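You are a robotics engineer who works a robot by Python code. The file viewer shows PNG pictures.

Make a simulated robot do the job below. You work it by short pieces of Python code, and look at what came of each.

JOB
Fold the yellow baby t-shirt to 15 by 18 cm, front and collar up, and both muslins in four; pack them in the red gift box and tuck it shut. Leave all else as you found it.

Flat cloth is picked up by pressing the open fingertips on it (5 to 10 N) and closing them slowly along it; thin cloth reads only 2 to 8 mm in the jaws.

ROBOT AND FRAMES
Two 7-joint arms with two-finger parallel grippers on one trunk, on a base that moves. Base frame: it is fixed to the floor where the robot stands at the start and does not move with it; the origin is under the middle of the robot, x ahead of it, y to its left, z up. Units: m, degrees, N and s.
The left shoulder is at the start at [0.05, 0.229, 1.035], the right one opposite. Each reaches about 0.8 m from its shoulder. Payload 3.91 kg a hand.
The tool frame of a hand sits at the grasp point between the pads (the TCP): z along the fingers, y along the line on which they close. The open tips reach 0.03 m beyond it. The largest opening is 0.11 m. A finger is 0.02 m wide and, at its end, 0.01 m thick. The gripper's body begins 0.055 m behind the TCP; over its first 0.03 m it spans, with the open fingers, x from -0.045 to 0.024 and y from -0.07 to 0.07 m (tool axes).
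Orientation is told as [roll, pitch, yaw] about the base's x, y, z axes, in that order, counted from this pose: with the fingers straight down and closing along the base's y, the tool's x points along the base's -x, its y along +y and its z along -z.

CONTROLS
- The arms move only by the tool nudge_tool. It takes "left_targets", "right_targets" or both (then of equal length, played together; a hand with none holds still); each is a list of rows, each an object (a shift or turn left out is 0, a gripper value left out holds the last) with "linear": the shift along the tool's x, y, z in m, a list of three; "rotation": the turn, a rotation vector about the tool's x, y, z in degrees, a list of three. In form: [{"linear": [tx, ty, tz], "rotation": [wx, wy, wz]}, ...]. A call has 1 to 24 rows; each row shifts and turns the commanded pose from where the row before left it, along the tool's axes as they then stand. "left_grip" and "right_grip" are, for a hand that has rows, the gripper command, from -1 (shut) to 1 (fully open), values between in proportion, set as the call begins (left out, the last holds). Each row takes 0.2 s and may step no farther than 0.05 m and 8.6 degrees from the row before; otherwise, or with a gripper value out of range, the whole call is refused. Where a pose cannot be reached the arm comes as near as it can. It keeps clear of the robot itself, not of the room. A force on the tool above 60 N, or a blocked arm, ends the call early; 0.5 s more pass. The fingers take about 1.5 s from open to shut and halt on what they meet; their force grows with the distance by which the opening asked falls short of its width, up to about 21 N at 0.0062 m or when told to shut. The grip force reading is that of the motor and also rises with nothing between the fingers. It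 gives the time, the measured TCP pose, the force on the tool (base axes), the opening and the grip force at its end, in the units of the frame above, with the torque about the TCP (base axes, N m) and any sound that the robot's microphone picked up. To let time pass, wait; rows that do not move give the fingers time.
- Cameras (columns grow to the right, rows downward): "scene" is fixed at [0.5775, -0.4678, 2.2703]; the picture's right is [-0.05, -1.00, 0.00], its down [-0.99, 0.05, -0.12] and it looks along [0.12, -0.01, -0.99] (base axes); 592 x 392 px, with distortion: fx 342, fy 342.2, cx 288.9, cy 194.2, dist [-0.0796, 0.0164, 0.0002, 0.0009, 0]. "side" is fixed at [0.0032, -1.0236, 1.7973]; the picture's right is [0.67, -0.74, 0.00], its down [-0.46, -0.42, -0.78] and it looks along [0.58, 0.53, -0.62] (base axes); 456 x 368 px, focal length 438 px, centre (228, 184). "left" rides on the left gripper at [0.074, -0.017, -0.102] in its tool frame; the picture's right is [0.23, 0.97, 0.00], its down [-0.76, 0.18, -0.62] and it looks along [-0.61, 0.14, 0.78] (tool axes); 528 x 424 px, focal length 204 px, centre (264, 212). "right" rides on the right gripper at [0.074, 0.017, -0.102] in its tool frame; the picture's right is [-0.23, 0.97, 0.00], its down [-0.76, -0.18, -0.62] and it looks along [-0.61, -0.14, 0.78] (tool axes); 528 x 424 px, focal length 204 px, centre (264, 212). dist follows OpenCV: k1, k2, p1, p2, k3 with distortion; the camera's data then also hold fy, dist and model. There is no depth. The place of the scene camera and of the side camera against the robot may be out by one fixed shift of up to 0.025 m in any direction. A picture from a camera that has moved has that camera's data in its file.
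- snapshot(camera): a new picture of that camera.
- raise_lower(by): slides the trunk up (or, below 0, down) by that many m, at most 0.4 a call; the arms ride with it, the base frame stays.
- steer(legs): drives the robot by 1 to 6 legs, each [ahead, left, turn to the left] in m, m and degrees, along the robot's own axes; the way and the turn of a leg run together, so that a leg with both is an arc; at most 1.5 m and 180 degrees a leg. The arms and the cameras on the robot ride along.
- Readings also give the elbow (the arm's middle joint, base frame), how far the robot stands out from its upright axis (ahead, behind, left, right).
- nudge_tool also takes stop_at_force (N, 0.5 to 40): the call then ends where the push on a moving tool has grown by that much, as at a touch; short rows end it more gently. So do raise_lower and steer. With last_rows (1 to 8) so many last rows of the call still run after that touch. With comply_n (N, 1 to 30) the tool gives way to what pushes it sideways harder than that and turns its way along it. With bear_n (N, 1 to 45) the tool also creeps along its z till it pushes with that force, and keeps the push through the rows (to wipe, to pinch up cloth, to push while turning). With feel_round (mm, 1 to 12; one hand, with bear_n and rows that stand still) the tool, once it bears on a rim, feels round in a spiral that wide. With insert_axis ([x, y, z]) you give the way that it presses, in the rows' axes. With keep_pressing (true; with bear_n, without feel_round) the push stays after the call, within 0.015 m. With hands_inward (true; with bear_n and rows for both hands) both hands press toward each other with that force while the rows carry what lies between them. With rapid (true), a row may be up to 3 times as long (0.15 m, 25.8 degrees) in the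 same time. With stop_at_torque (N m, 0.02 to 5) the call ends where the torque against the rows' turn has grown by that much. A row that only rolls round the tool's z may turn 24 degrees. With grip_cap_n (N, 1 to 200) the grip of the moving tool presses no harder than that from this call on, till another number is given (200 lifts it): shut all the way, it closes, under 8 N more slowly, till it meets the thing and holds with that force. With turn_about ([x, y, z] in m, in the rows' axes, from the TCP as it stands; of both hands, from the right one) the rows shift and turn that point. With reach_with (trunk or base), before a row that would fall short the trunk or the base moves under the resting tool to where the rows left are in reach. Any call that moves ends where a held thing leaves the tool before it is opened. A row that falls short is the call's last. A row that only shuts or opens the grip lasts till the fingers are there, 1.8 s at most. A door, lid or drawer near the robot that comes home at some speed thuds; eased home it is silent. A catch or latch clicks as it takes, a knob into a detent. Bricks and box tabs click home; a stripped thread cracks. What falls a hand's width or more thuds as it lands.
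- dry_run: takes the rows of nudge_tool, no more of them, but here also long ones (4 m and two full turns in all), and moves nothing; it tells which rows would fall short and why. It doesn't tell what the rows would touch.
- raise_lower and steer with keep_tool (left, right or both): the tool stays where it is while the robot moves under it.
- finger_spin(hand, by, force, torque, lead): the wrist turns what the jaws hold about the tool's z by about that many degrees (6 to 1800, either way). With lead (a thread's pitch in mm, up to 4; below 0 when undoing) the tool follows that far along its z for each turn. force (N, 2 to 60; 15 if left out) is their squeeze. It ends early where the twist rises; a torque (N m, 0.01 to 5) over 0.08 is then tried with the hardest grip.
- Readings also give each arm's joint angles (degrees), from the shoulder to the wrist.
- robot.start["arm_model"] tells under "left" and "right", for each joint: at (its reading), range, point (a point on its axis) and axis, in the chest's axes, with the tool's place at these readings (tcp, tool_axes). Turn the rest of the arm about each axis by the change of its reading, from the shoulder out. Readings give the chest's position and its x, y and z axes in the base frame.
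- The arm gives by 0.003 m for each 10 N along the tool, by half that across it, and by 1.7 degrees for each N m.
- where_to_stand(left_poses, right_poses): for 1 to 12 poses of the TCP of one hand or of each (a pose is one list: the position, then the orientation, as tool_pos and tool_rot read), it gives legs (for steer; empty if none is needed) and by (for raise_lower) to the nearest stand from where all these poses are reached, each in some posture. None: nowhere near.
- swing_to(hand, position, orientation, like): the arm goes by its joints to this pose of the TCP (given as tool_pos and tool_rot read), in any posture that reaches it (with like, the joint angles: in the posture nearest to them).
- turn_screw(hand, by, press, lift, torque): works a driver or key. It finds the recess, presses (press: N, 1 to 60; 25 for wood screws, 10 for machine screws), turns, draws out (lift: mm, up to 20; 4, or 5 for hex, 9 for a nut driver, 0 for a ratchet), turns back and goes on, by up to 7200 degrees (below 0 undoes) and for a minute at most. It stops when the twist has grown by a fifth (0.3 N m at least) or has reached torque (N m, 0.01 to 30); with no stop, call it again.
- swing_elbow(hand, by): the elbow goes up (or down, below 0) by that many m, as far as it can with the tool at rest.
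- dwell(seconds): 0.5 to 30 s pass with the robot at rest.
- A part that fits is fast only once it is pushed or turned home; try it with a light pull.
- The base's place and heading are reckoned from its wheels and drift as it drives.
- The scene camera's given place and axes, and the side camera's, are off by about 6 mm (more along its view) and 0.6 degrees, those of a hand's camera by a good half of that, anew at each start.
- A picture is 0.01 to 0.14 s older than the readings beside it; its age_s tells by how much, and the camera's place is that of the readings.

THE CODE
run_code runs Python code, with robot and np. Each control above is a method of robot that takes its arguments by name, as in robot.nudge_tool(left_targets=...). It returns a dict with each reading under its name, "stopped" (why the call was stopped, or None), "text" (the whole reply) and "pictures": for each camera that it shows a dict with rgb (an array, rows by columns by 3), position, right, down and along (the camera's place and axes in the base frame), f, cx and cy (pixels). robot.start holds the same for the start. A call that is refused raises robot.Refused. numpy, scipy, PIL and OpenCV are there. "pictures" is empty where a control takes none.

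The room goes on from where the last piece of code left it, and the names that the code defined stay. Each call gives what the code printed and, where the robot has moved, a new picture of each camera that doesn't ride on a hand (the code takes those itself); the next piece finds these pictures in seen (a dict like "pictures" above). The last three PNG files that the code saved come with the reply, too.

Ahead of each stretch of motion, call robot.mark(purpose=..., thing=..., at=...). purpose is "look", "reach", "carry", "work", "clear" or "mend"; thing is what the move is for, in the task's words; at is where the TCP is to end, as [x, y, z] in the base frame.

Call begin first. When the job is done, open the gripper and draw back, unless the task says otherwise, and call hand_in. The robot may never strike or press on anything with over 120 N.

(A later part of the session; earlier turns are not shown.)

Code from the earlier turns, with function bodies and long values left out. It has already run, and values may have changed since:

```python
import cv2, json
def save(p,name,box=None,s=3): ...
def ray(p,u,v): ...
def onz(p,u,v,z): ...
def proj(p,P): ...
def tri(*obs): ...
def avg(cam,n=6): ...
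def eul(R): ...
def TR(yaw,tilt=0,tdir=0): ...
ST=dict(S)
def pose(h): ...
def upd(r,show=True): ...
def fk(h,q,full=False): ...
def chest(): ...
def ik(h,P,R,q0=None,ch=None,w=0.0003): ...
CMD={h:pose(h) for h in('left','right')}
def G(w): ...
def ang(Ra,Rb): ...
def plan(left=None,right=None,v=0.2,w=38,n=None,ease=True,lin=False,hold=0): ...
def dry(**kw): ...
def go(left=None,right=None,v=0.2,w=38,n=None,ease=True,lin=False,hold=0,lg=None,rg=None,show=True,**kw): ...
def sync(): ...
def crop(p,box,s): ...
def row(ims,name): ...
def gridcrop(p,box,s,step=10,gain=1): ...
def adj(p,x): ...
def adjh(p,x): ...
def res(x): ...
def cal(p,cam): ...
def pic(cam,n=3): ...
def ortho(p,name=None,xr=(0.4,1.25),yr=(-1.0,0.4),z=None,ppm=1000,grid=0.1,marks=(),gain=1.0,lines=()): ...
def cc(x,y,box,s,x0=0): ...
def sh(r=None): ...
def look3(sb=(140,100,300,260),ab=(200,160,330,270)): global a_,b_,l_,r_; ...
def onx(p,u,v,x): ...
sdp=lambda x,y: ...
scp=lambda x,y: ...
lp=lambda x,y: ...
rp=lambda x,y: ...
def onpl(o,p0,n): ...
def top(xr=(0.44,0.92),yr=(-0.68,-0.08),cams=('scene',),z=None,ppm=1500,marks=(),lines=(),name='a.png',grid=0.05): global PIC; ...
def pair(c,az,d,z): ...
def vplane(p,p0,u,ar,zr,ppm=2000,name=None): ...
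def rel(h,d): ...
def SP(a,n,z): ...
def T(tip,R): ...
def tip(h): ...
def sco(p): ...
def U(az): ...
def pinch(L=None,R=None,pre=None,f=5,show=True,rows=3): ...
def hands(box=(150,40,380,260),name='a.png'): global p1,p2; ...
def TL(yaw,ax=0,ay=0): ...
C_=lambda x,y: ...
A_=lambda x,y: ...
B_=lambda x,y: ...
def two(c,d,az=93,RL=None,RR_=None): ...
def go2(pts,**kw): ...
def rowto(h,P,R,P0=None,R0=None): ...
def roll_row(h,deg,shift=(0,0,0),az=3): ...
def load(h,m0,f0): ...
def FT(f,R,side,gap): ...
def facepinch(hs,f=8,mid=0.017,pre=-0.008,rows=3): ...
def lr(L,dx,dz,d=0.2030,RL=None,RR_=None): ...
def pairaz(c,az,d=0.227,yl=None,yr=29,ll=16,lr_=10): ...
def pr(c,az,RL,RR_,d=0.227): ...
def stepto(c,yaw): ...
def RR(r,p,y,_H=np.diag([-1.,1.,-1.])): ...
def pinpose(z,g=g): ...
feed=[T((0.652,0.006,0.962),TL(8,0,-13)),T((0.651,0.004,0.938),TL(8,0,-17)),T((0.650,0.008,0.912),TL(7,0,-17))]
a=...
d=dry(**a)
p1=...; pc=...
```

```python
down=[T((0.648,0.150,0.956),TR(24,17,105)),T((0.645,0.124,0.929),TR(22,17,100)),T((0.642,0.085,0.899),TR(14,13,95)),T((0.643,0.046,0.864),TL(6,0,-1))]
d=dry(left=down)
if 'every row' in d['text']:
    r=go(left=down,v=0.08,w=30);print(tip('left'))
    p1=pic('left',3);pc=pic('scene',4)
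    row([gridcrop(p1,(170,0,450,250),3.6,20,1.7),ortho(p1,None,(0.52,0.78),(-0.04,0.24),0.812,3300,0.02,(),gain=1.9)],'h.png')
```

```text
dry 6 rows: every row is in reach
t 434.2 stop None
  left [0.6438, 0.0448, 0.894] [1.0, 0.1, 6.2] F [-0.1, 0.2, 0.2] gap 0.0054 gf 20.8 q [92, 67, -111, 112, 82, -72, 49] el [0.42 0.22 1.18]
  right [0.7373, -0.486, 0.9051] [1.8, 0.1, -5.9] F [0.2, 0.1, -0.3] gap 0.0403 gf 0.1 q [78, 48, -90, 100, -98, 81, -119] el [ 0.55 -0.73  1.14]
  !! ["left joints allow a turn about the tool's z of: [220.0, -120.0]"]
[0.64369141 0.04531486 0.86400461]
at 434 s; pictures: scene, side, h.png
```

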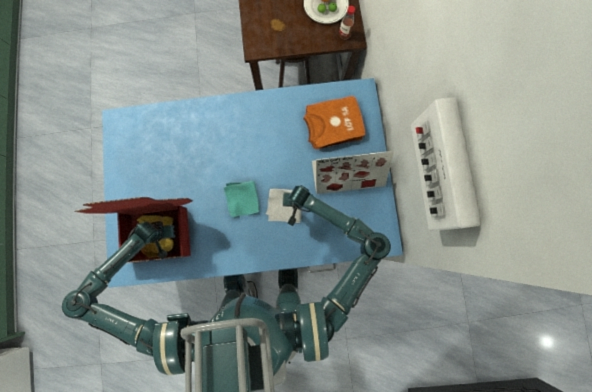

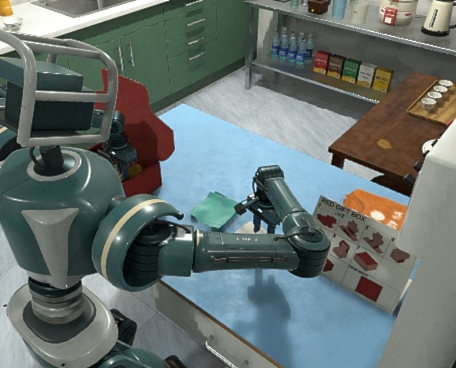

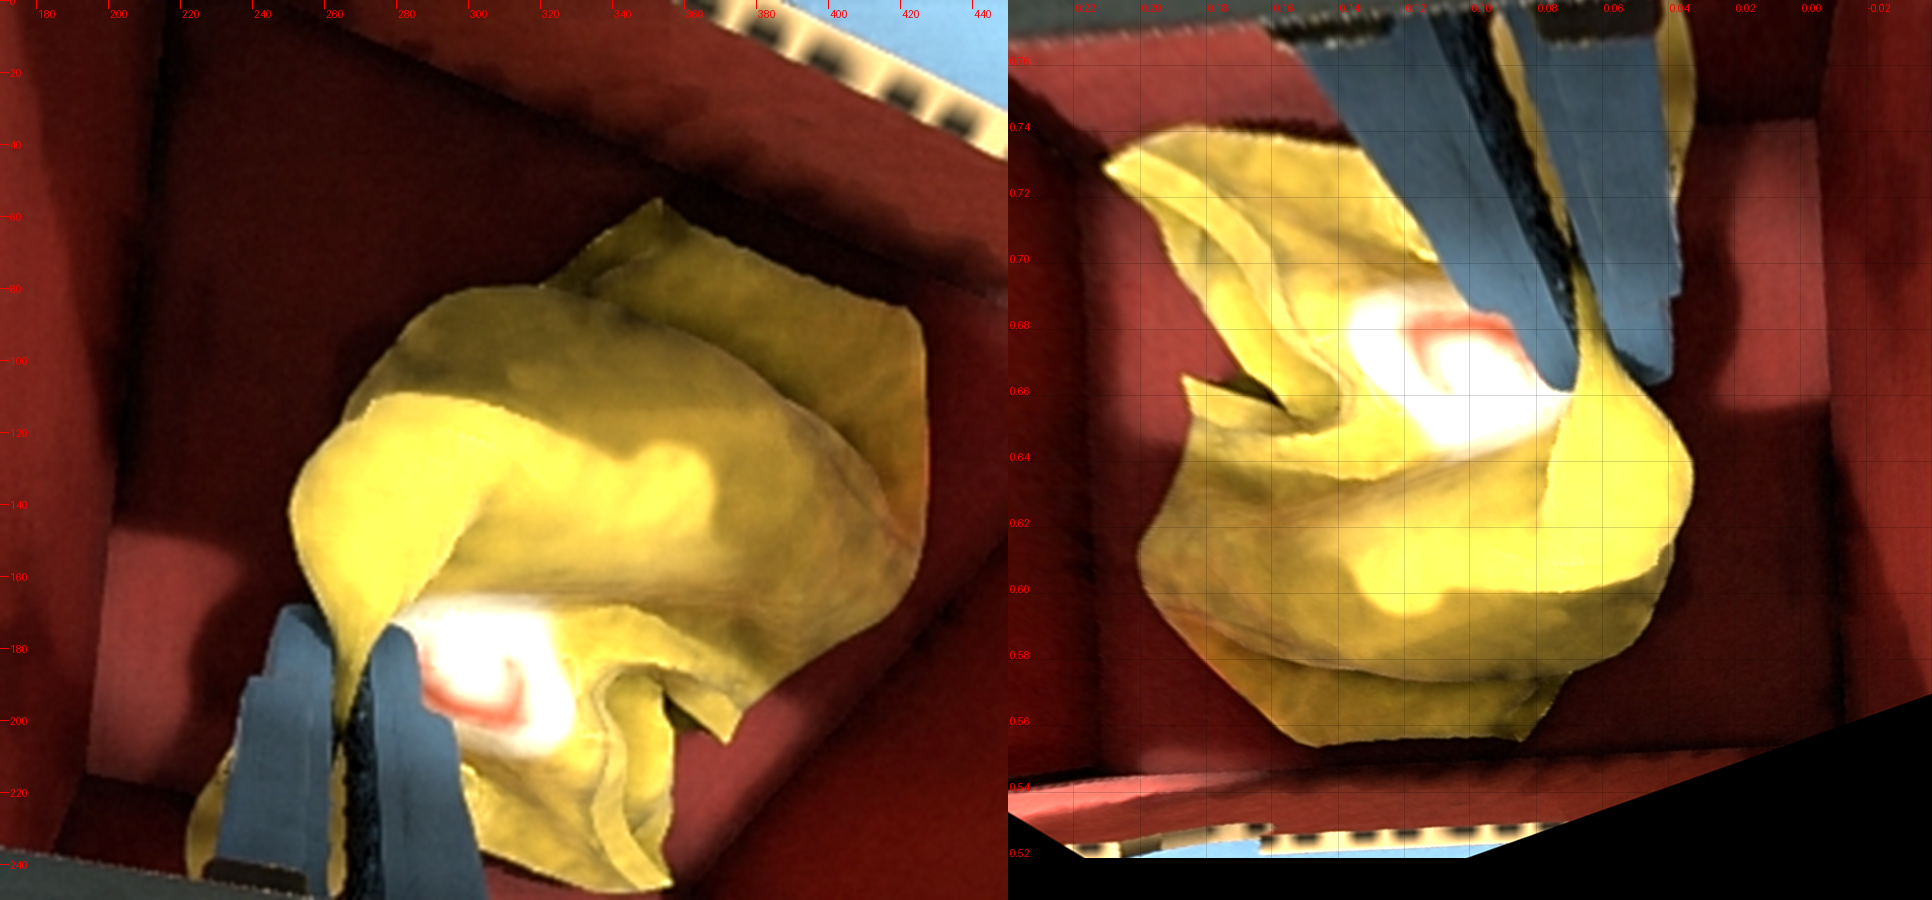

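```python
g=0.026
robot.mark(purpose='carry',thing='yellow t-shirt',at=[0.657,0.04,0.848])
a=dict(left=[T((0.651,0.036,0.84),TL(5,0,8)),T((0.656,0.034,0.819),TL(4,0,14))])
b=dict(left=[T((0.656,0.030,0.822),TL(4,0,16)),T((0.656,0.028,0.85),TL(4,0,12)),T((0.652,0.05,0.90),TL(-5,0,8)),T((0.645,0.085,0.935),TL(-25,0,4))])
d=dry(left=a['left']+b['left'])
if 'every row' in d['text']:
    r=go(**a,v=0.07,stop_at_force=6);pa=pic('left',2)
    robot.mark(purpose='clear',thing='yellow t-shirt',at=[0.645,0.087,0.965])
    go(left=[CMD['left'][0]],n=1,hold=1,lg=g,show=False);pb=pic('left',2)
    r=go(**b,v=0.09);print(tip('left'))
    p1=pic('left',3);pc=pic('scene',4)
    row([gridcrop(pa,(170,20,470,270),3.1,20,1.7),gridcrop(pb,(170,20,470,270),3.1,20,1.7)],'h.png')
    row([ortho(p,None,(0.52,0.78),(-0.04,0.24),0.818,3300,0.02,(),gain=1.7) for p in (p1,pc)],'t.png')
```

```text
dry 9 rows: every row is in reach
t 436.7 stop None
  left [0.6551, 0.0409, 0.8488] [-13.9, 0.7, 4.0] F [0.1, 0.6, 1.4] gap 0.0054 gf 20.7 q [83, 68, -109, 102, 95, -58, 32] el [0.42 0.22 1.16]
  right [0.7371, -0.4861, 0.9052] [1.8, 0.1, -6.0] F [0.1, 0.1, -0.2] gap 0.0403 gf 0.1 q [78, 48, -90, 100, -98, 81, -119] el [ 0.55 -0.73  1.14]
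  !! ["left joints allow a turn about the tool's z of: [200.0, -140.0]"]
t 439.6 stop None
  left [0.6459, 0.0879, 0.9649] [-3.7, -1.7, -25.1] F [0.1, 0.3, 0.3] gap 0.0263 gf 0.1 q [99, 76, -105, 109, 93, -81, 5] el [0.38 0.24 1.19]
  right [0.7371, -0.4861, 0.9052] [1.8, 0.1, -6.0] F [0.3, 0.1, -0.3] gap 0.0403 gf 0.0 q [78, 48, -90, 100, -98, 81, -119] el [ 0.55 -0.73  1.14]
  !! ["left joints allow a turn about the tool's z of: [170.0, -160.0]"]
[0.64588303 0.0857701  0.93497571]
at 440 s; pictures: scene, side, h.png, t.png
```

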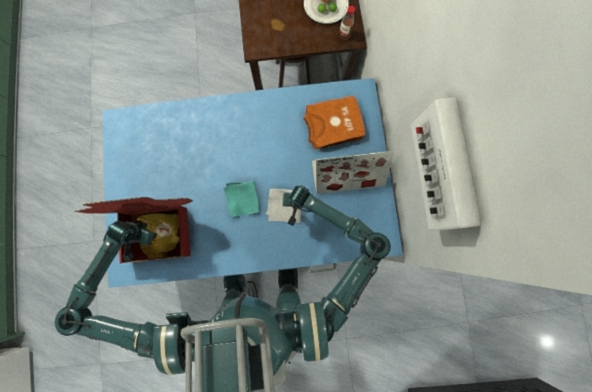

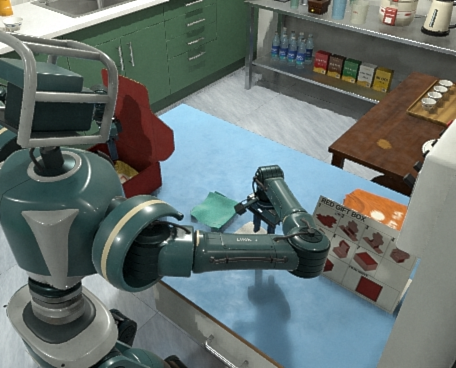

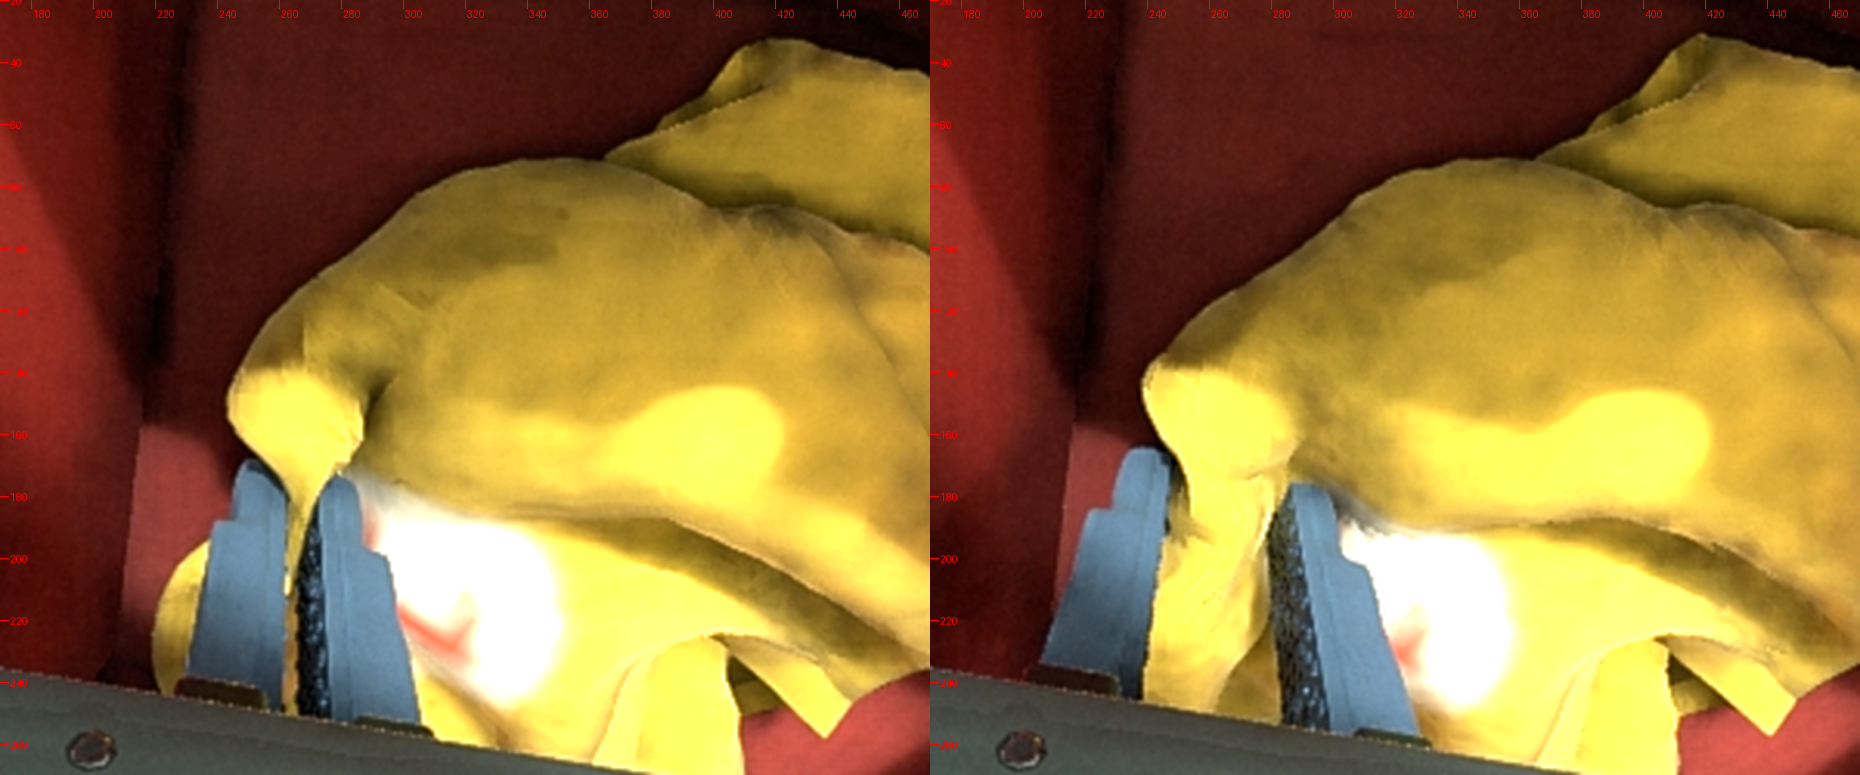

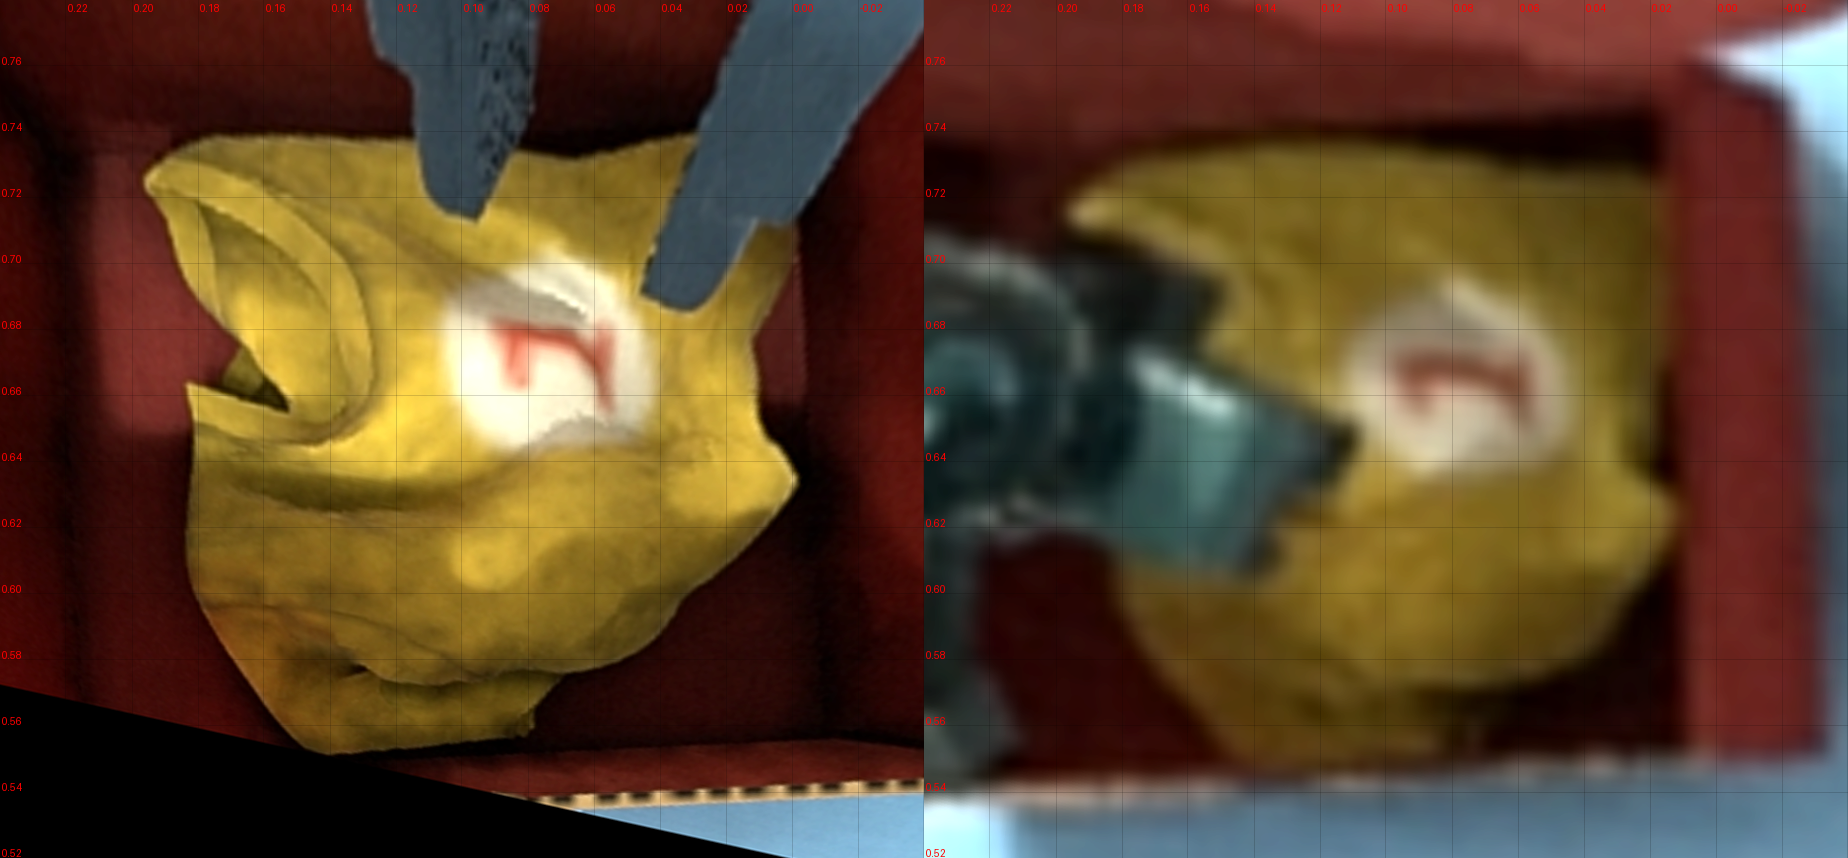

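```python
p1=pic('left',5)
row([gridcrop(pb,(330,0,528,280),3.6,10,1.7),gridcrop(p1,(170,0,400,230),4.4,10,2.0)],'h.png')
print(pb['position'],p1['position'])
```

```text
[0.58293061 0.04541264 0.95339521] [0.57319186 0.11252071 1.06650579]
at 440 s; pictures: h.png
```

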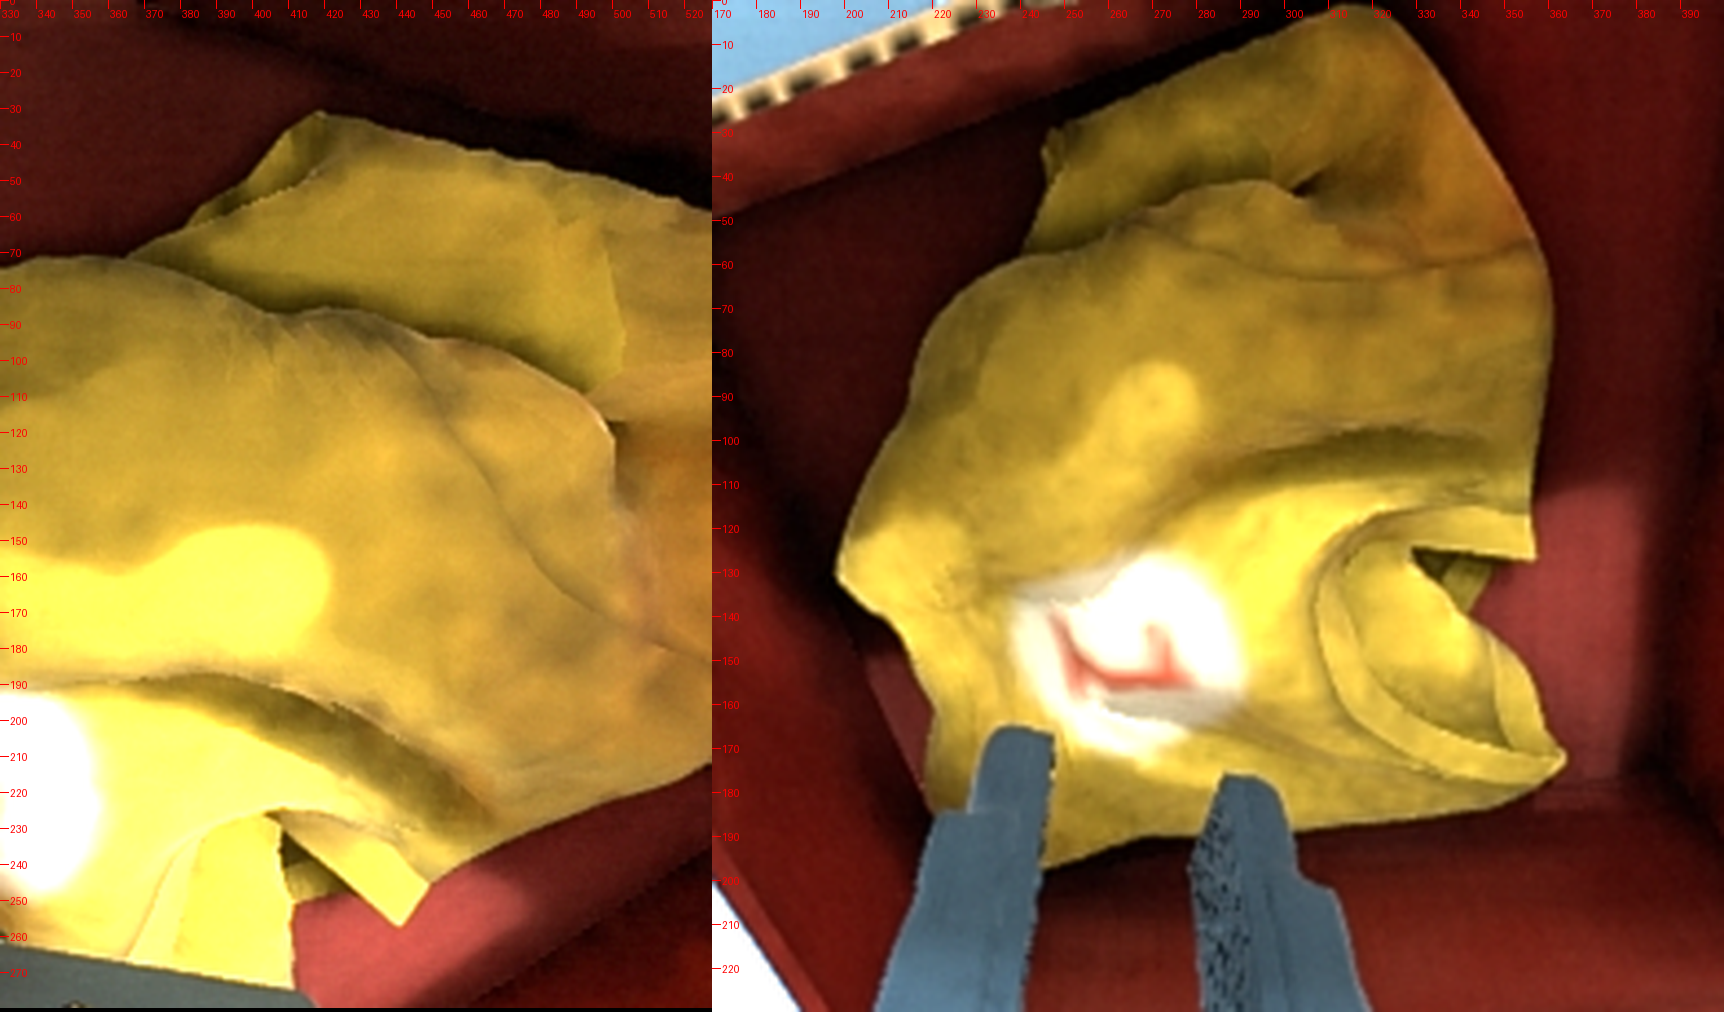

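```python
for n,a_,b_ in [('dark spot',(498,112),(302,43)),('collar pt',(440,257),(357,127)),('seam low',(424,88),(266,51)),('cuff corner',(418,31),(247,29)),('sun spot tip',(421,162),(280,92)),('seam top',(527,184),(335,61)),('neck inner',(408,226),(329,125))]:
    print(n,tri((pb,*a_),(p1,*b_)))
# plane sweep for a coarse height map
def hmap(pA,pB,xr,yr,zs,ppm=1000,win=9):
    S=[]
    for z in zs:
        A=np.array(ortho(pA,None,xr,yr,z,ppm,None,())).astype(np.float32).mean(2);B=np.array(ortho(pB,None,xr,yr,z,ppm,None,())).astype(np.float32).mean(2)
        bl=lambda I:cv2.GaussianBlur(I,(0,0),win/2)
        A-=bl(A);B-=bl(B);S.append(bl(A*B)/np.sqrt(bl(A*A)*bl(B*B)+1e-3))
    S=np.array(S);return zs[S.argmax(0)],S.max(0)
zs=np.arange(0.80,0.875,0.002);H,C=hmap(pb,p1,(0.54,0.68),(0.0,0.20),zs,2000,22)
np.set_printoptions(linewidth=200)
print('y',np.round(0.2-(np.arange(10,400,30)+.5)/2000,3))
for i in range(10,280,20): print('%.3f'%(0.68-(i+.5)/2000),' '.join(('%3d'%round((H[i,j]-0.8)*1000) if C[i,j]>0.6 else '  .') for j in range(10,400,30)))
```

```text
dark spot (array([0.5751, 0.1283, 0.8252]), [0.0016, 0.0016])
collar pt (array([0.6651, 0.1847, 0.8128]), [0.0004, 0.0004])
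seam low (array([0.5753, 0.0949, 0.8184]), [0.0003, 0.0003])
cuff corner (array([0.5559, 0.0799, 0.809 ]), [0.0, 0.0])
sun spot tip (array([0.6046, 0.1039, 0.8464]), [0.003, 0.003])
seam top (array([0.5946, 0.1546, 0.8394]), [0.0, 0.0])
neck inner (array([0.6591, 0.1557, 0.8004]), [0.0024, 0.0024])
y [0.195 0.18  0.165 0.15  0.135 0.12  0.105 0.09  0.075 0.06  0.045 0.03  0.015]
0.675   .  70  20  20   .  36  38  36   .   0   0   .   .
0.665  14  14  20  16   .   .  40  38   .   .   .   .   .
0.655  12  12   .   .   .   .  40  38   .   .   .   .   .
0.645  12  12  16  18  22  30  38  28  24   .  74   .   .
0.635  16  14  18  16  20  24  28  28  28   .   .   .   .
0.625   .   .  22  32  20  24  32  34  38  44  44   .   .
0.615   .   .   .  34  42   .  42  44  46  46   .  60   .
0.605   .   .   .   .   .   .  48  48  48  46   .  46  66
0.595   .   .   .   .   .   .  48  46  48  48  30  42   .
0.585   .   .   .   .   .   .   .   6   .   .  32  30   .
0.575   .   0   .   .   .  26  28  26  10   .  36   .   .
0.565   .   .   .   .   .  18  22  18   .   .   .   .   .
0.555   .   .   .   .   .  14  18  16   .   .   .   .   .
0.545   .   .   .   .   0  14  30   .   .   .   .   .   .
at 440 s; pictures: none, as the robot has not moved
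```

```python
robot.mark(purpose='mend',thing='yellow t-shirt, sleeve that slid out',at=[0.611,0.125,0.854])
Rp=TL(-88,10,0)
a=dict(left=[T((0.628,0.108,0.915),TL(-60,6,2)),T((0.610,0.123,0.875),TL(-85,10,0)),T((0.606,0.125,0.845),Rp)])
nxt=[T((0.606,0.125,0.824),Rp),T((0.64,0.125,0.89),TL(-88,-10,0)),T((0.608,0.125,0.826),TL(-88,12,0))]
d=dry(left=a['left']+nxt)
if 'every row' in d['text']:
    r=go(**a,v=0.09,w=40,lg=0.056);print(tip('left'))
    p1=pic('left',3)
    row([gridcrop(p1,(130,50,430,290),3.6,20,1.7),ortho(p1,None,(0.52,0.78),(-0.04,0.24),0.83,3000,0.02,(),gain=1.7)],'h.png')
```

```text
dry 16 rows: every row is in reach
t 442.1 stop None
  left [0.6108, 0.1246, 0.874] [-10.3, 0.1, -88.0] F [0.4, 0.4, 0.2] gap 0.0565 gf 0.2 q [88, 74, -111, 102, 89, -78, -63] el [0.39 0.23 1.17]
  right [0.7372, -0.4861, 0.9052] [1.8, 0.1, -5.9] F [0.1, 0.1, -0.3] gap 0.0403 gf 0.0 q [78, 48, -90, 100, -98, 81, -119] el [ 0.55 -0.73  1.14]
  !! ["left joints allow a turn about the tool's z of: [110.0, -230.0]"]
[0.6054374  0.12446428 0.84448349]
at 442 s; pictures: scene, side, h.png
```

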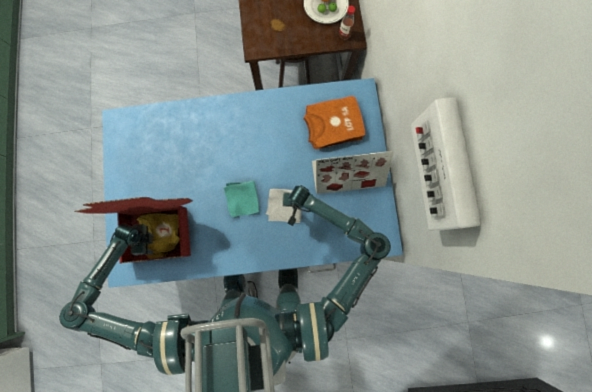

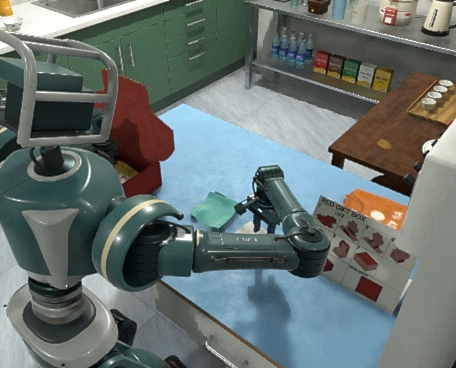

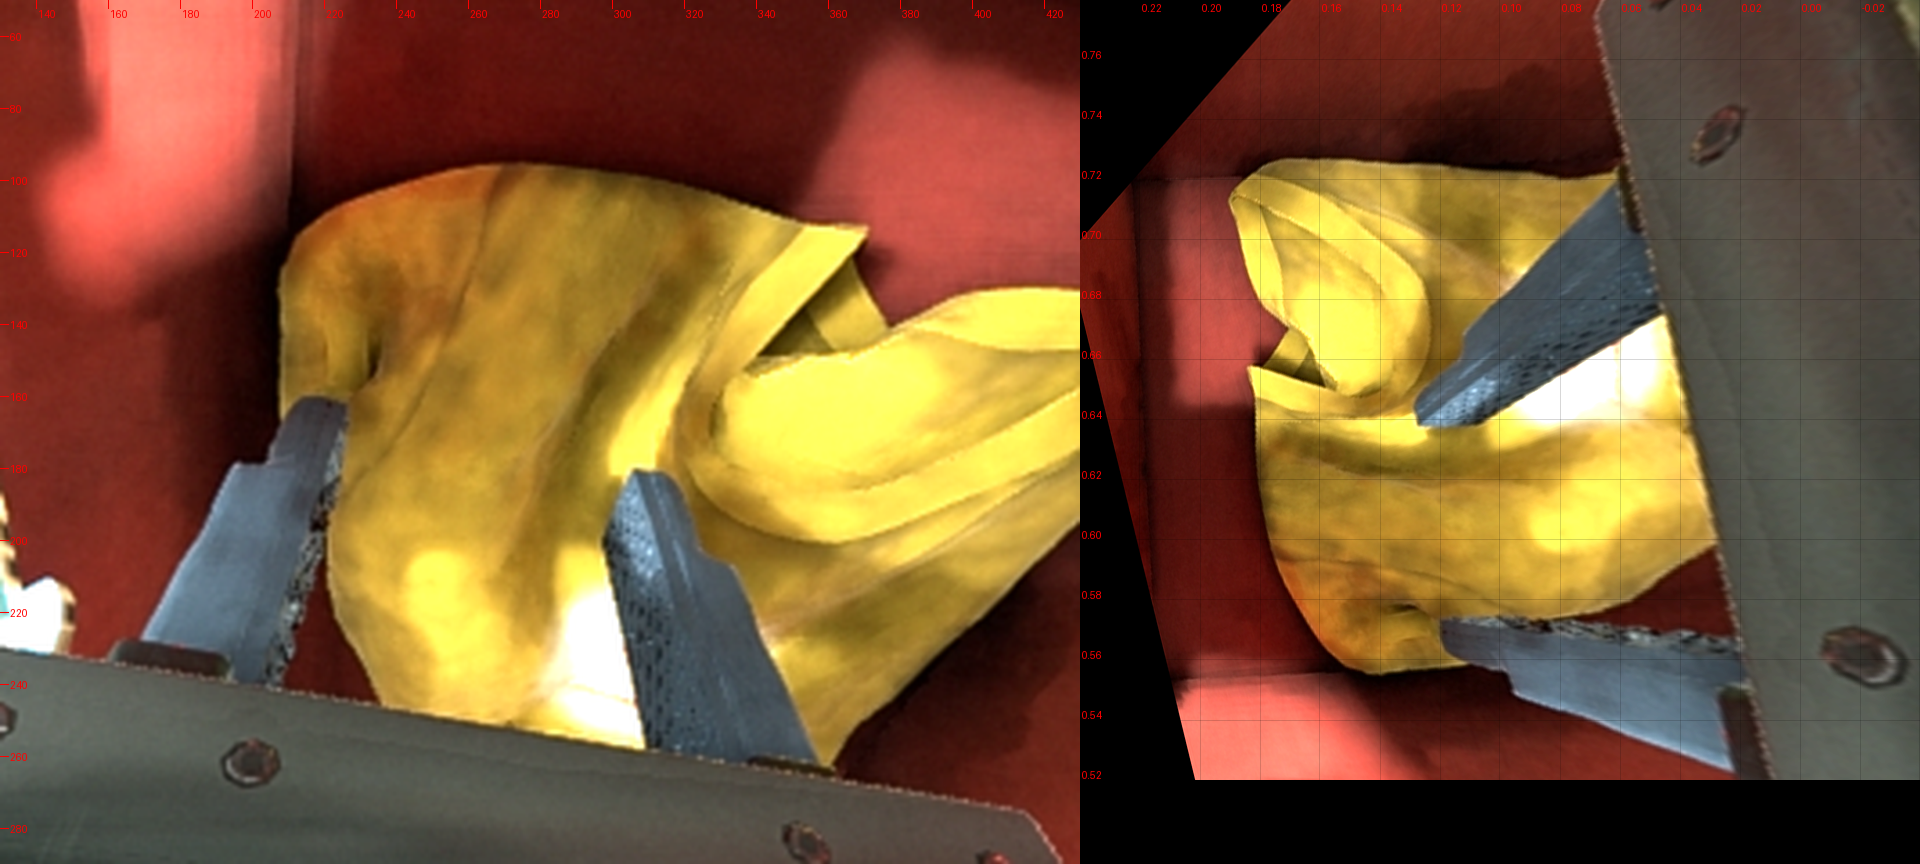

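```python
r=go(left=[T((0.6055,0.125,0.822),Rp)],v=0.05,stop_at_force=4,show=False);print(r['stopped'],tip('left'),ST['left_ft_force'])
if not r['stopped']:
    r=go(left=[T((0.6075,0.125,0.821),Rp)],n=2,hold=4,lg=0);pa=pic('left',2)
    if ST['left_finger_gap']>0.0015:
        r=go(left=[T((0.617,0.127,0.856),TL(-88,3,0)),T((0.642,0.128,0.892),TL(-88,-8,0))],v=0.07);print(tip('left'))
    p1=pic('left',3)
    row([gridcrop(pa,(150,50,430,290),3.3,20,1.7),gridcrop(p1,(150,50,430,290),3.3,20,1.7)],'h.png')
    row([ortho(p,None,(0.52,0.78),(-0.04,0.24),0.815,3300,0.02,(),gain=1.7) for p in (p1,pic('scene',4))],'t.png')
```

```text
None [0.6057797  0.12521431 0.82247575] [0.2, 0.4, 0.3]
t 445.2 stop None
  left [0.6123, 0.1248, 0.8502] [-9.8, 0.5, -87.9] F [0.4, 0.2, 0.2] gap 0.0068 gf 12.5 q [87, 72, -114, 101, 88, -73, -62] el [0.4  0.23 1.17]
  right [0.7372, -0.4861, 0.9052] [1.9, 0.1, -5.9] F [0.2, 0.1, -0.2] gap 0.0403 gf 0.1 q [78, 48, -90, 100, -98, 81, -119] el [ 0.55 -0.73  1.14]
  !! ["left joints allow a turn about the tool's z of: [110.0, -230.0]"]
t 447.3 stop None
  left [0.6377, 0.1287, 0.9222] [7.9, -0.5, -88.1] F [-0.3, -0.1, 0.0] gap 0.0068 gf 14.0 q [93, 83, -107, 112, 81, -70, -60] el [0.34 0.24 1.18]
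  right [0.7372, -0.4861, 0.9051] [1.8, 0.1, -6.0] F [0.1, 0.1, -0.3] gap 0.0403 gf 0.0 q [78, 48, -90, 100, -98, 81, -119] el [ 0.55 -0.73  1.14]
  !! ["left joints allow a turn about the tool's z of: [110.0, -230.0]"]
[0.64182967 0.12857754 0.89248585]
at 448 s; pictures: scene, side, h.png, t.png
```

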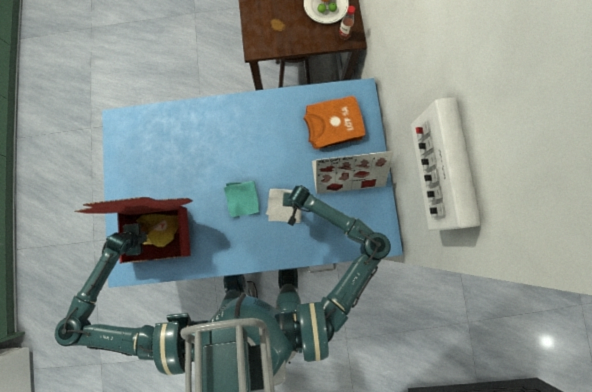

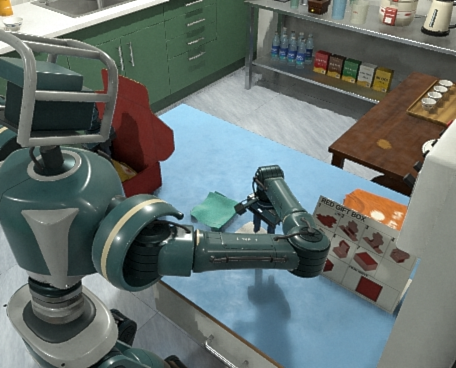

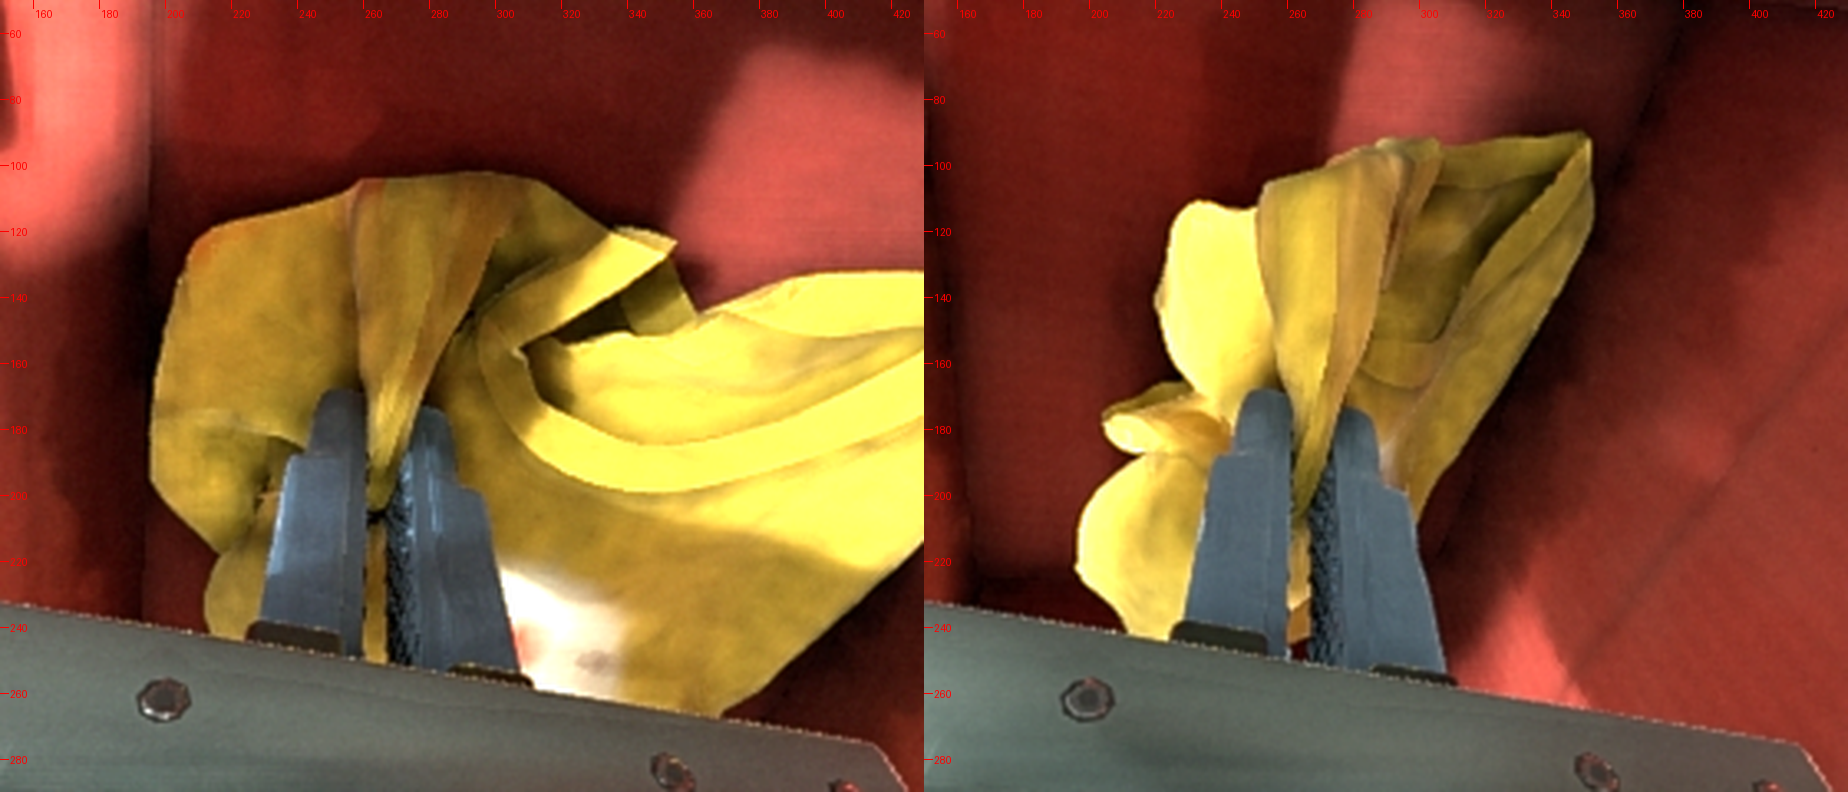

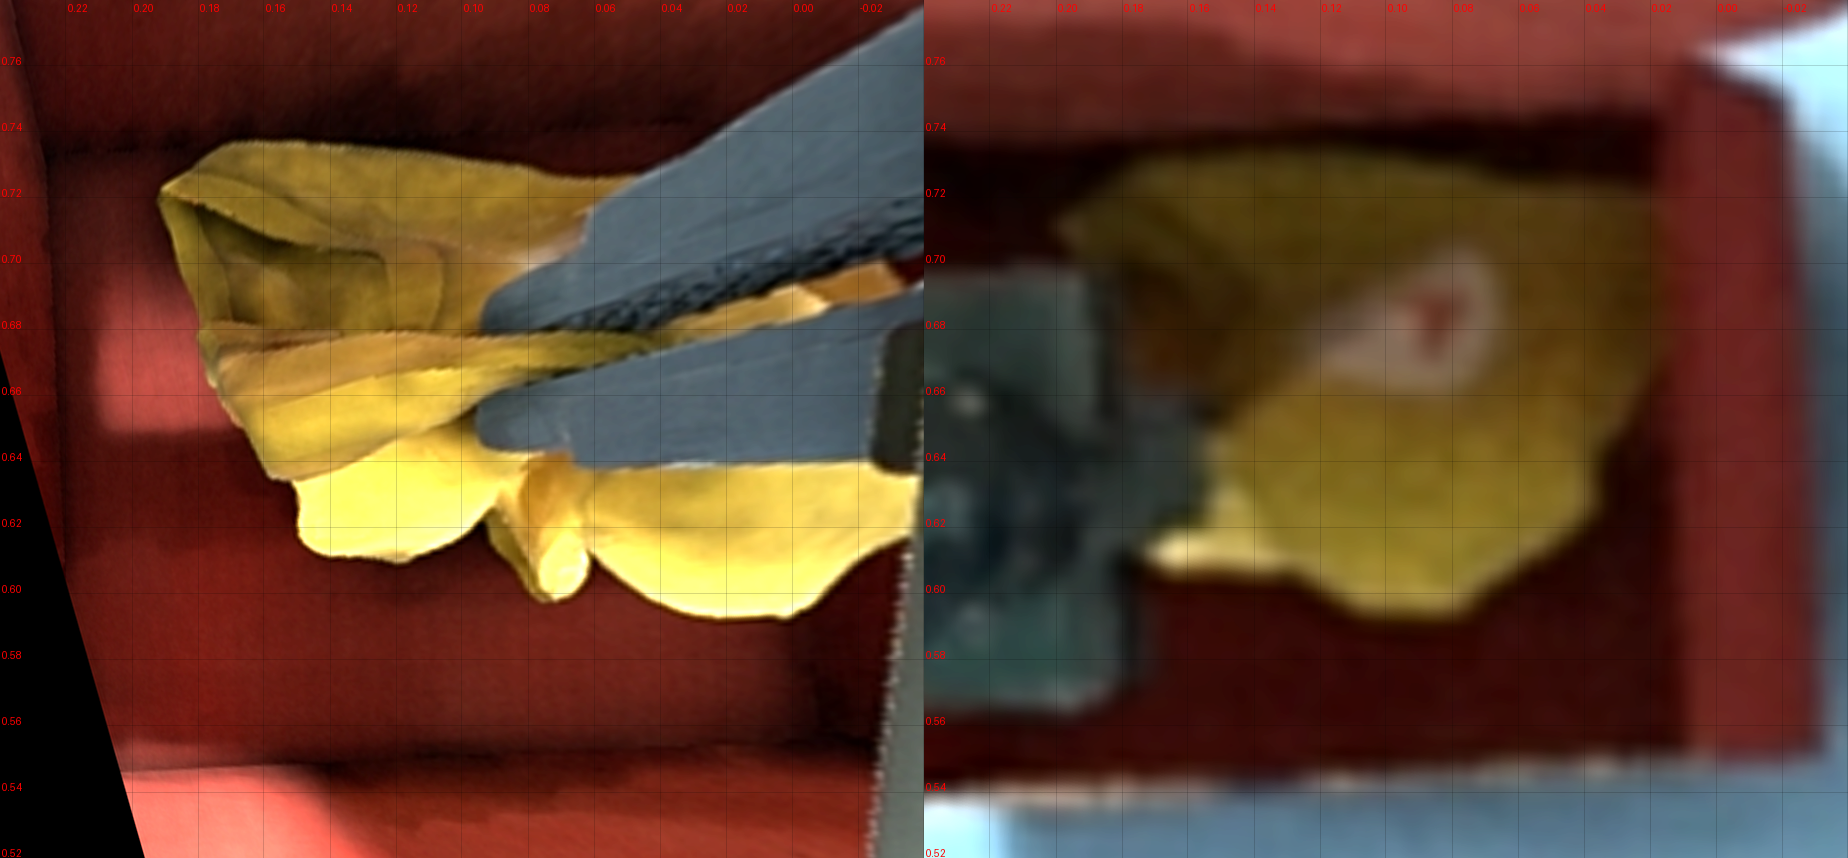

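```python
pA=p1
a=dict(left=[T((0.668,0.128,0.888),TL(-88,-33,0))])
d=dry(left=a['left']+[T((0.668,0.128,0.856),TL(-88,-33,0))])
if 'every row' in d['text']:
    r=go(**a,v=0.06,w=30);print(tip('left'))
    p1=pic('left',3)
    row([gridcrop(pA,(170,70,370,260),4.6,10,1.2),gridcrop(p1,(170,70,370,260),4.6,10,1.2)],'h.png')
    print(pA['position'],p1['position'])
```

```text
dry 6 rows: every row is in reach
t 449.3 stop None
  left [0.6516, 0.1273, 0.9126] [33.3, -1.3, -88.4] F [-1.4, -0.5, 0.6] gap 0.0068 gf 13.5 q [86, 92, -110, 121, 55, -42, -46] el [0.29 0.25 1.18]
  right [0.7372, -0.4861, 0.9052] [1.8, 0.1, -6.0] F [0.2, 0.2, -0.2] gap 0.0403 gf 0.1 q [78, 48, -90, 100, -98, 81, -119] el [ 0.55 -0.73  1.14]
  !! ["left joints allow a turn about the tool's z of: [120.0, -220.0]"]
[0.66808015 0.12719124 0.88753223]
[0.60553284 0.20201317 1.02168686] [0.58010092 0.20061365 0.98893448]
at 450 s; pictures: scene, side, h.png
```

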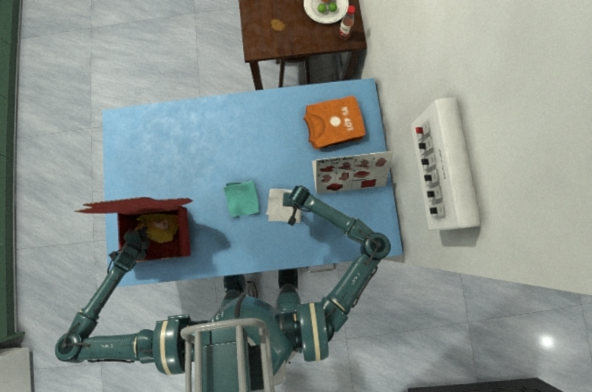

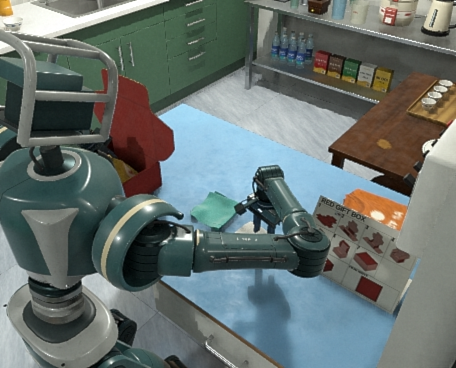

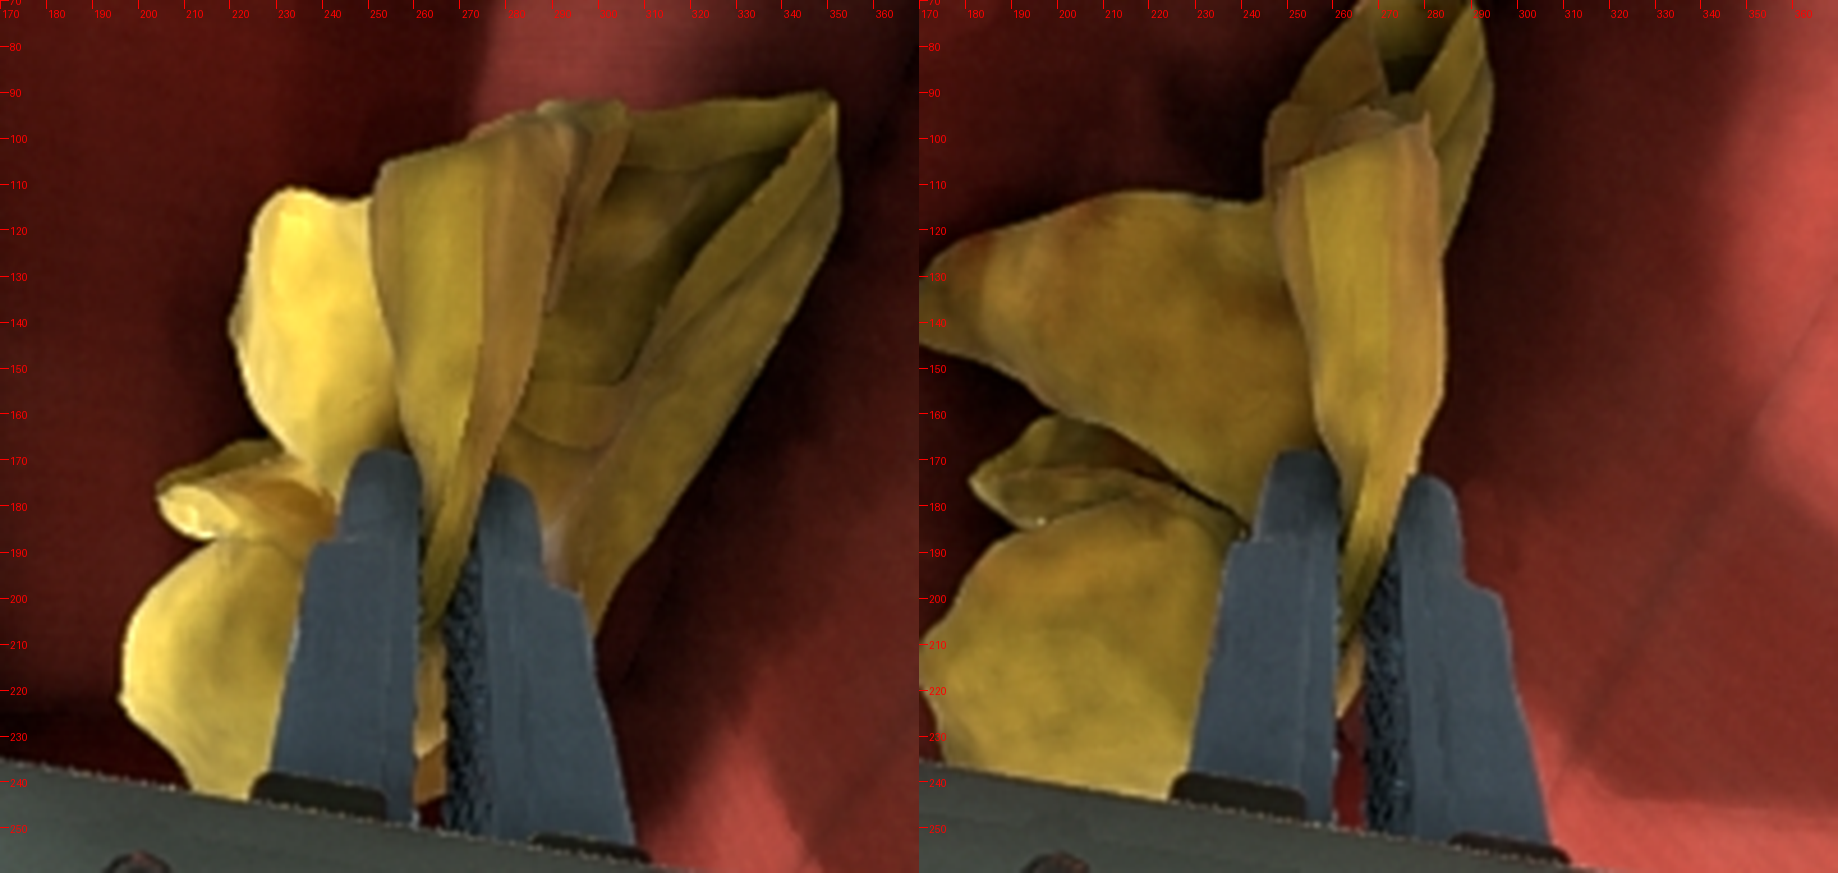

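```python
row([gridcrop(p1,(130,60,330,260),4.6,10,1.7),ortho(p1,None,(0.52,0.78),(-0.04,0.24),0.805,3300,0.02,(),gain=1.9)],'h.png')
print(tri((pA,220,140),(p1,166,140)),tri((pA,203,177),(p1,182,175)),tri((pA,196,222),(p1,168,215)))
for z in (0.804,0.82,0.84): print(z,onz(pA,220,140,z).round(3),onz(p1,166,140,z).round(3))
```

```text
(array([0.6092, 0.1395, 0.859 ]), [0.0023, 0.0023]) (array([0.6017, 0.1471, 0.9198]), [0.0072, 0.0072]) (array([0.5987, 0.1201, 0.9198]), [0.012, 0.012])
0.804 [0.61  0.115 0.804] [0.622 0.117 0.804]
0.82 [0.609 0.122 0.82 ] [0.618 0.124 0.82 ]
0.84 [0.609 0.129 0.84 ] [0.614 0.133 0.84 ]
at 450 s; pictures: h.png
```

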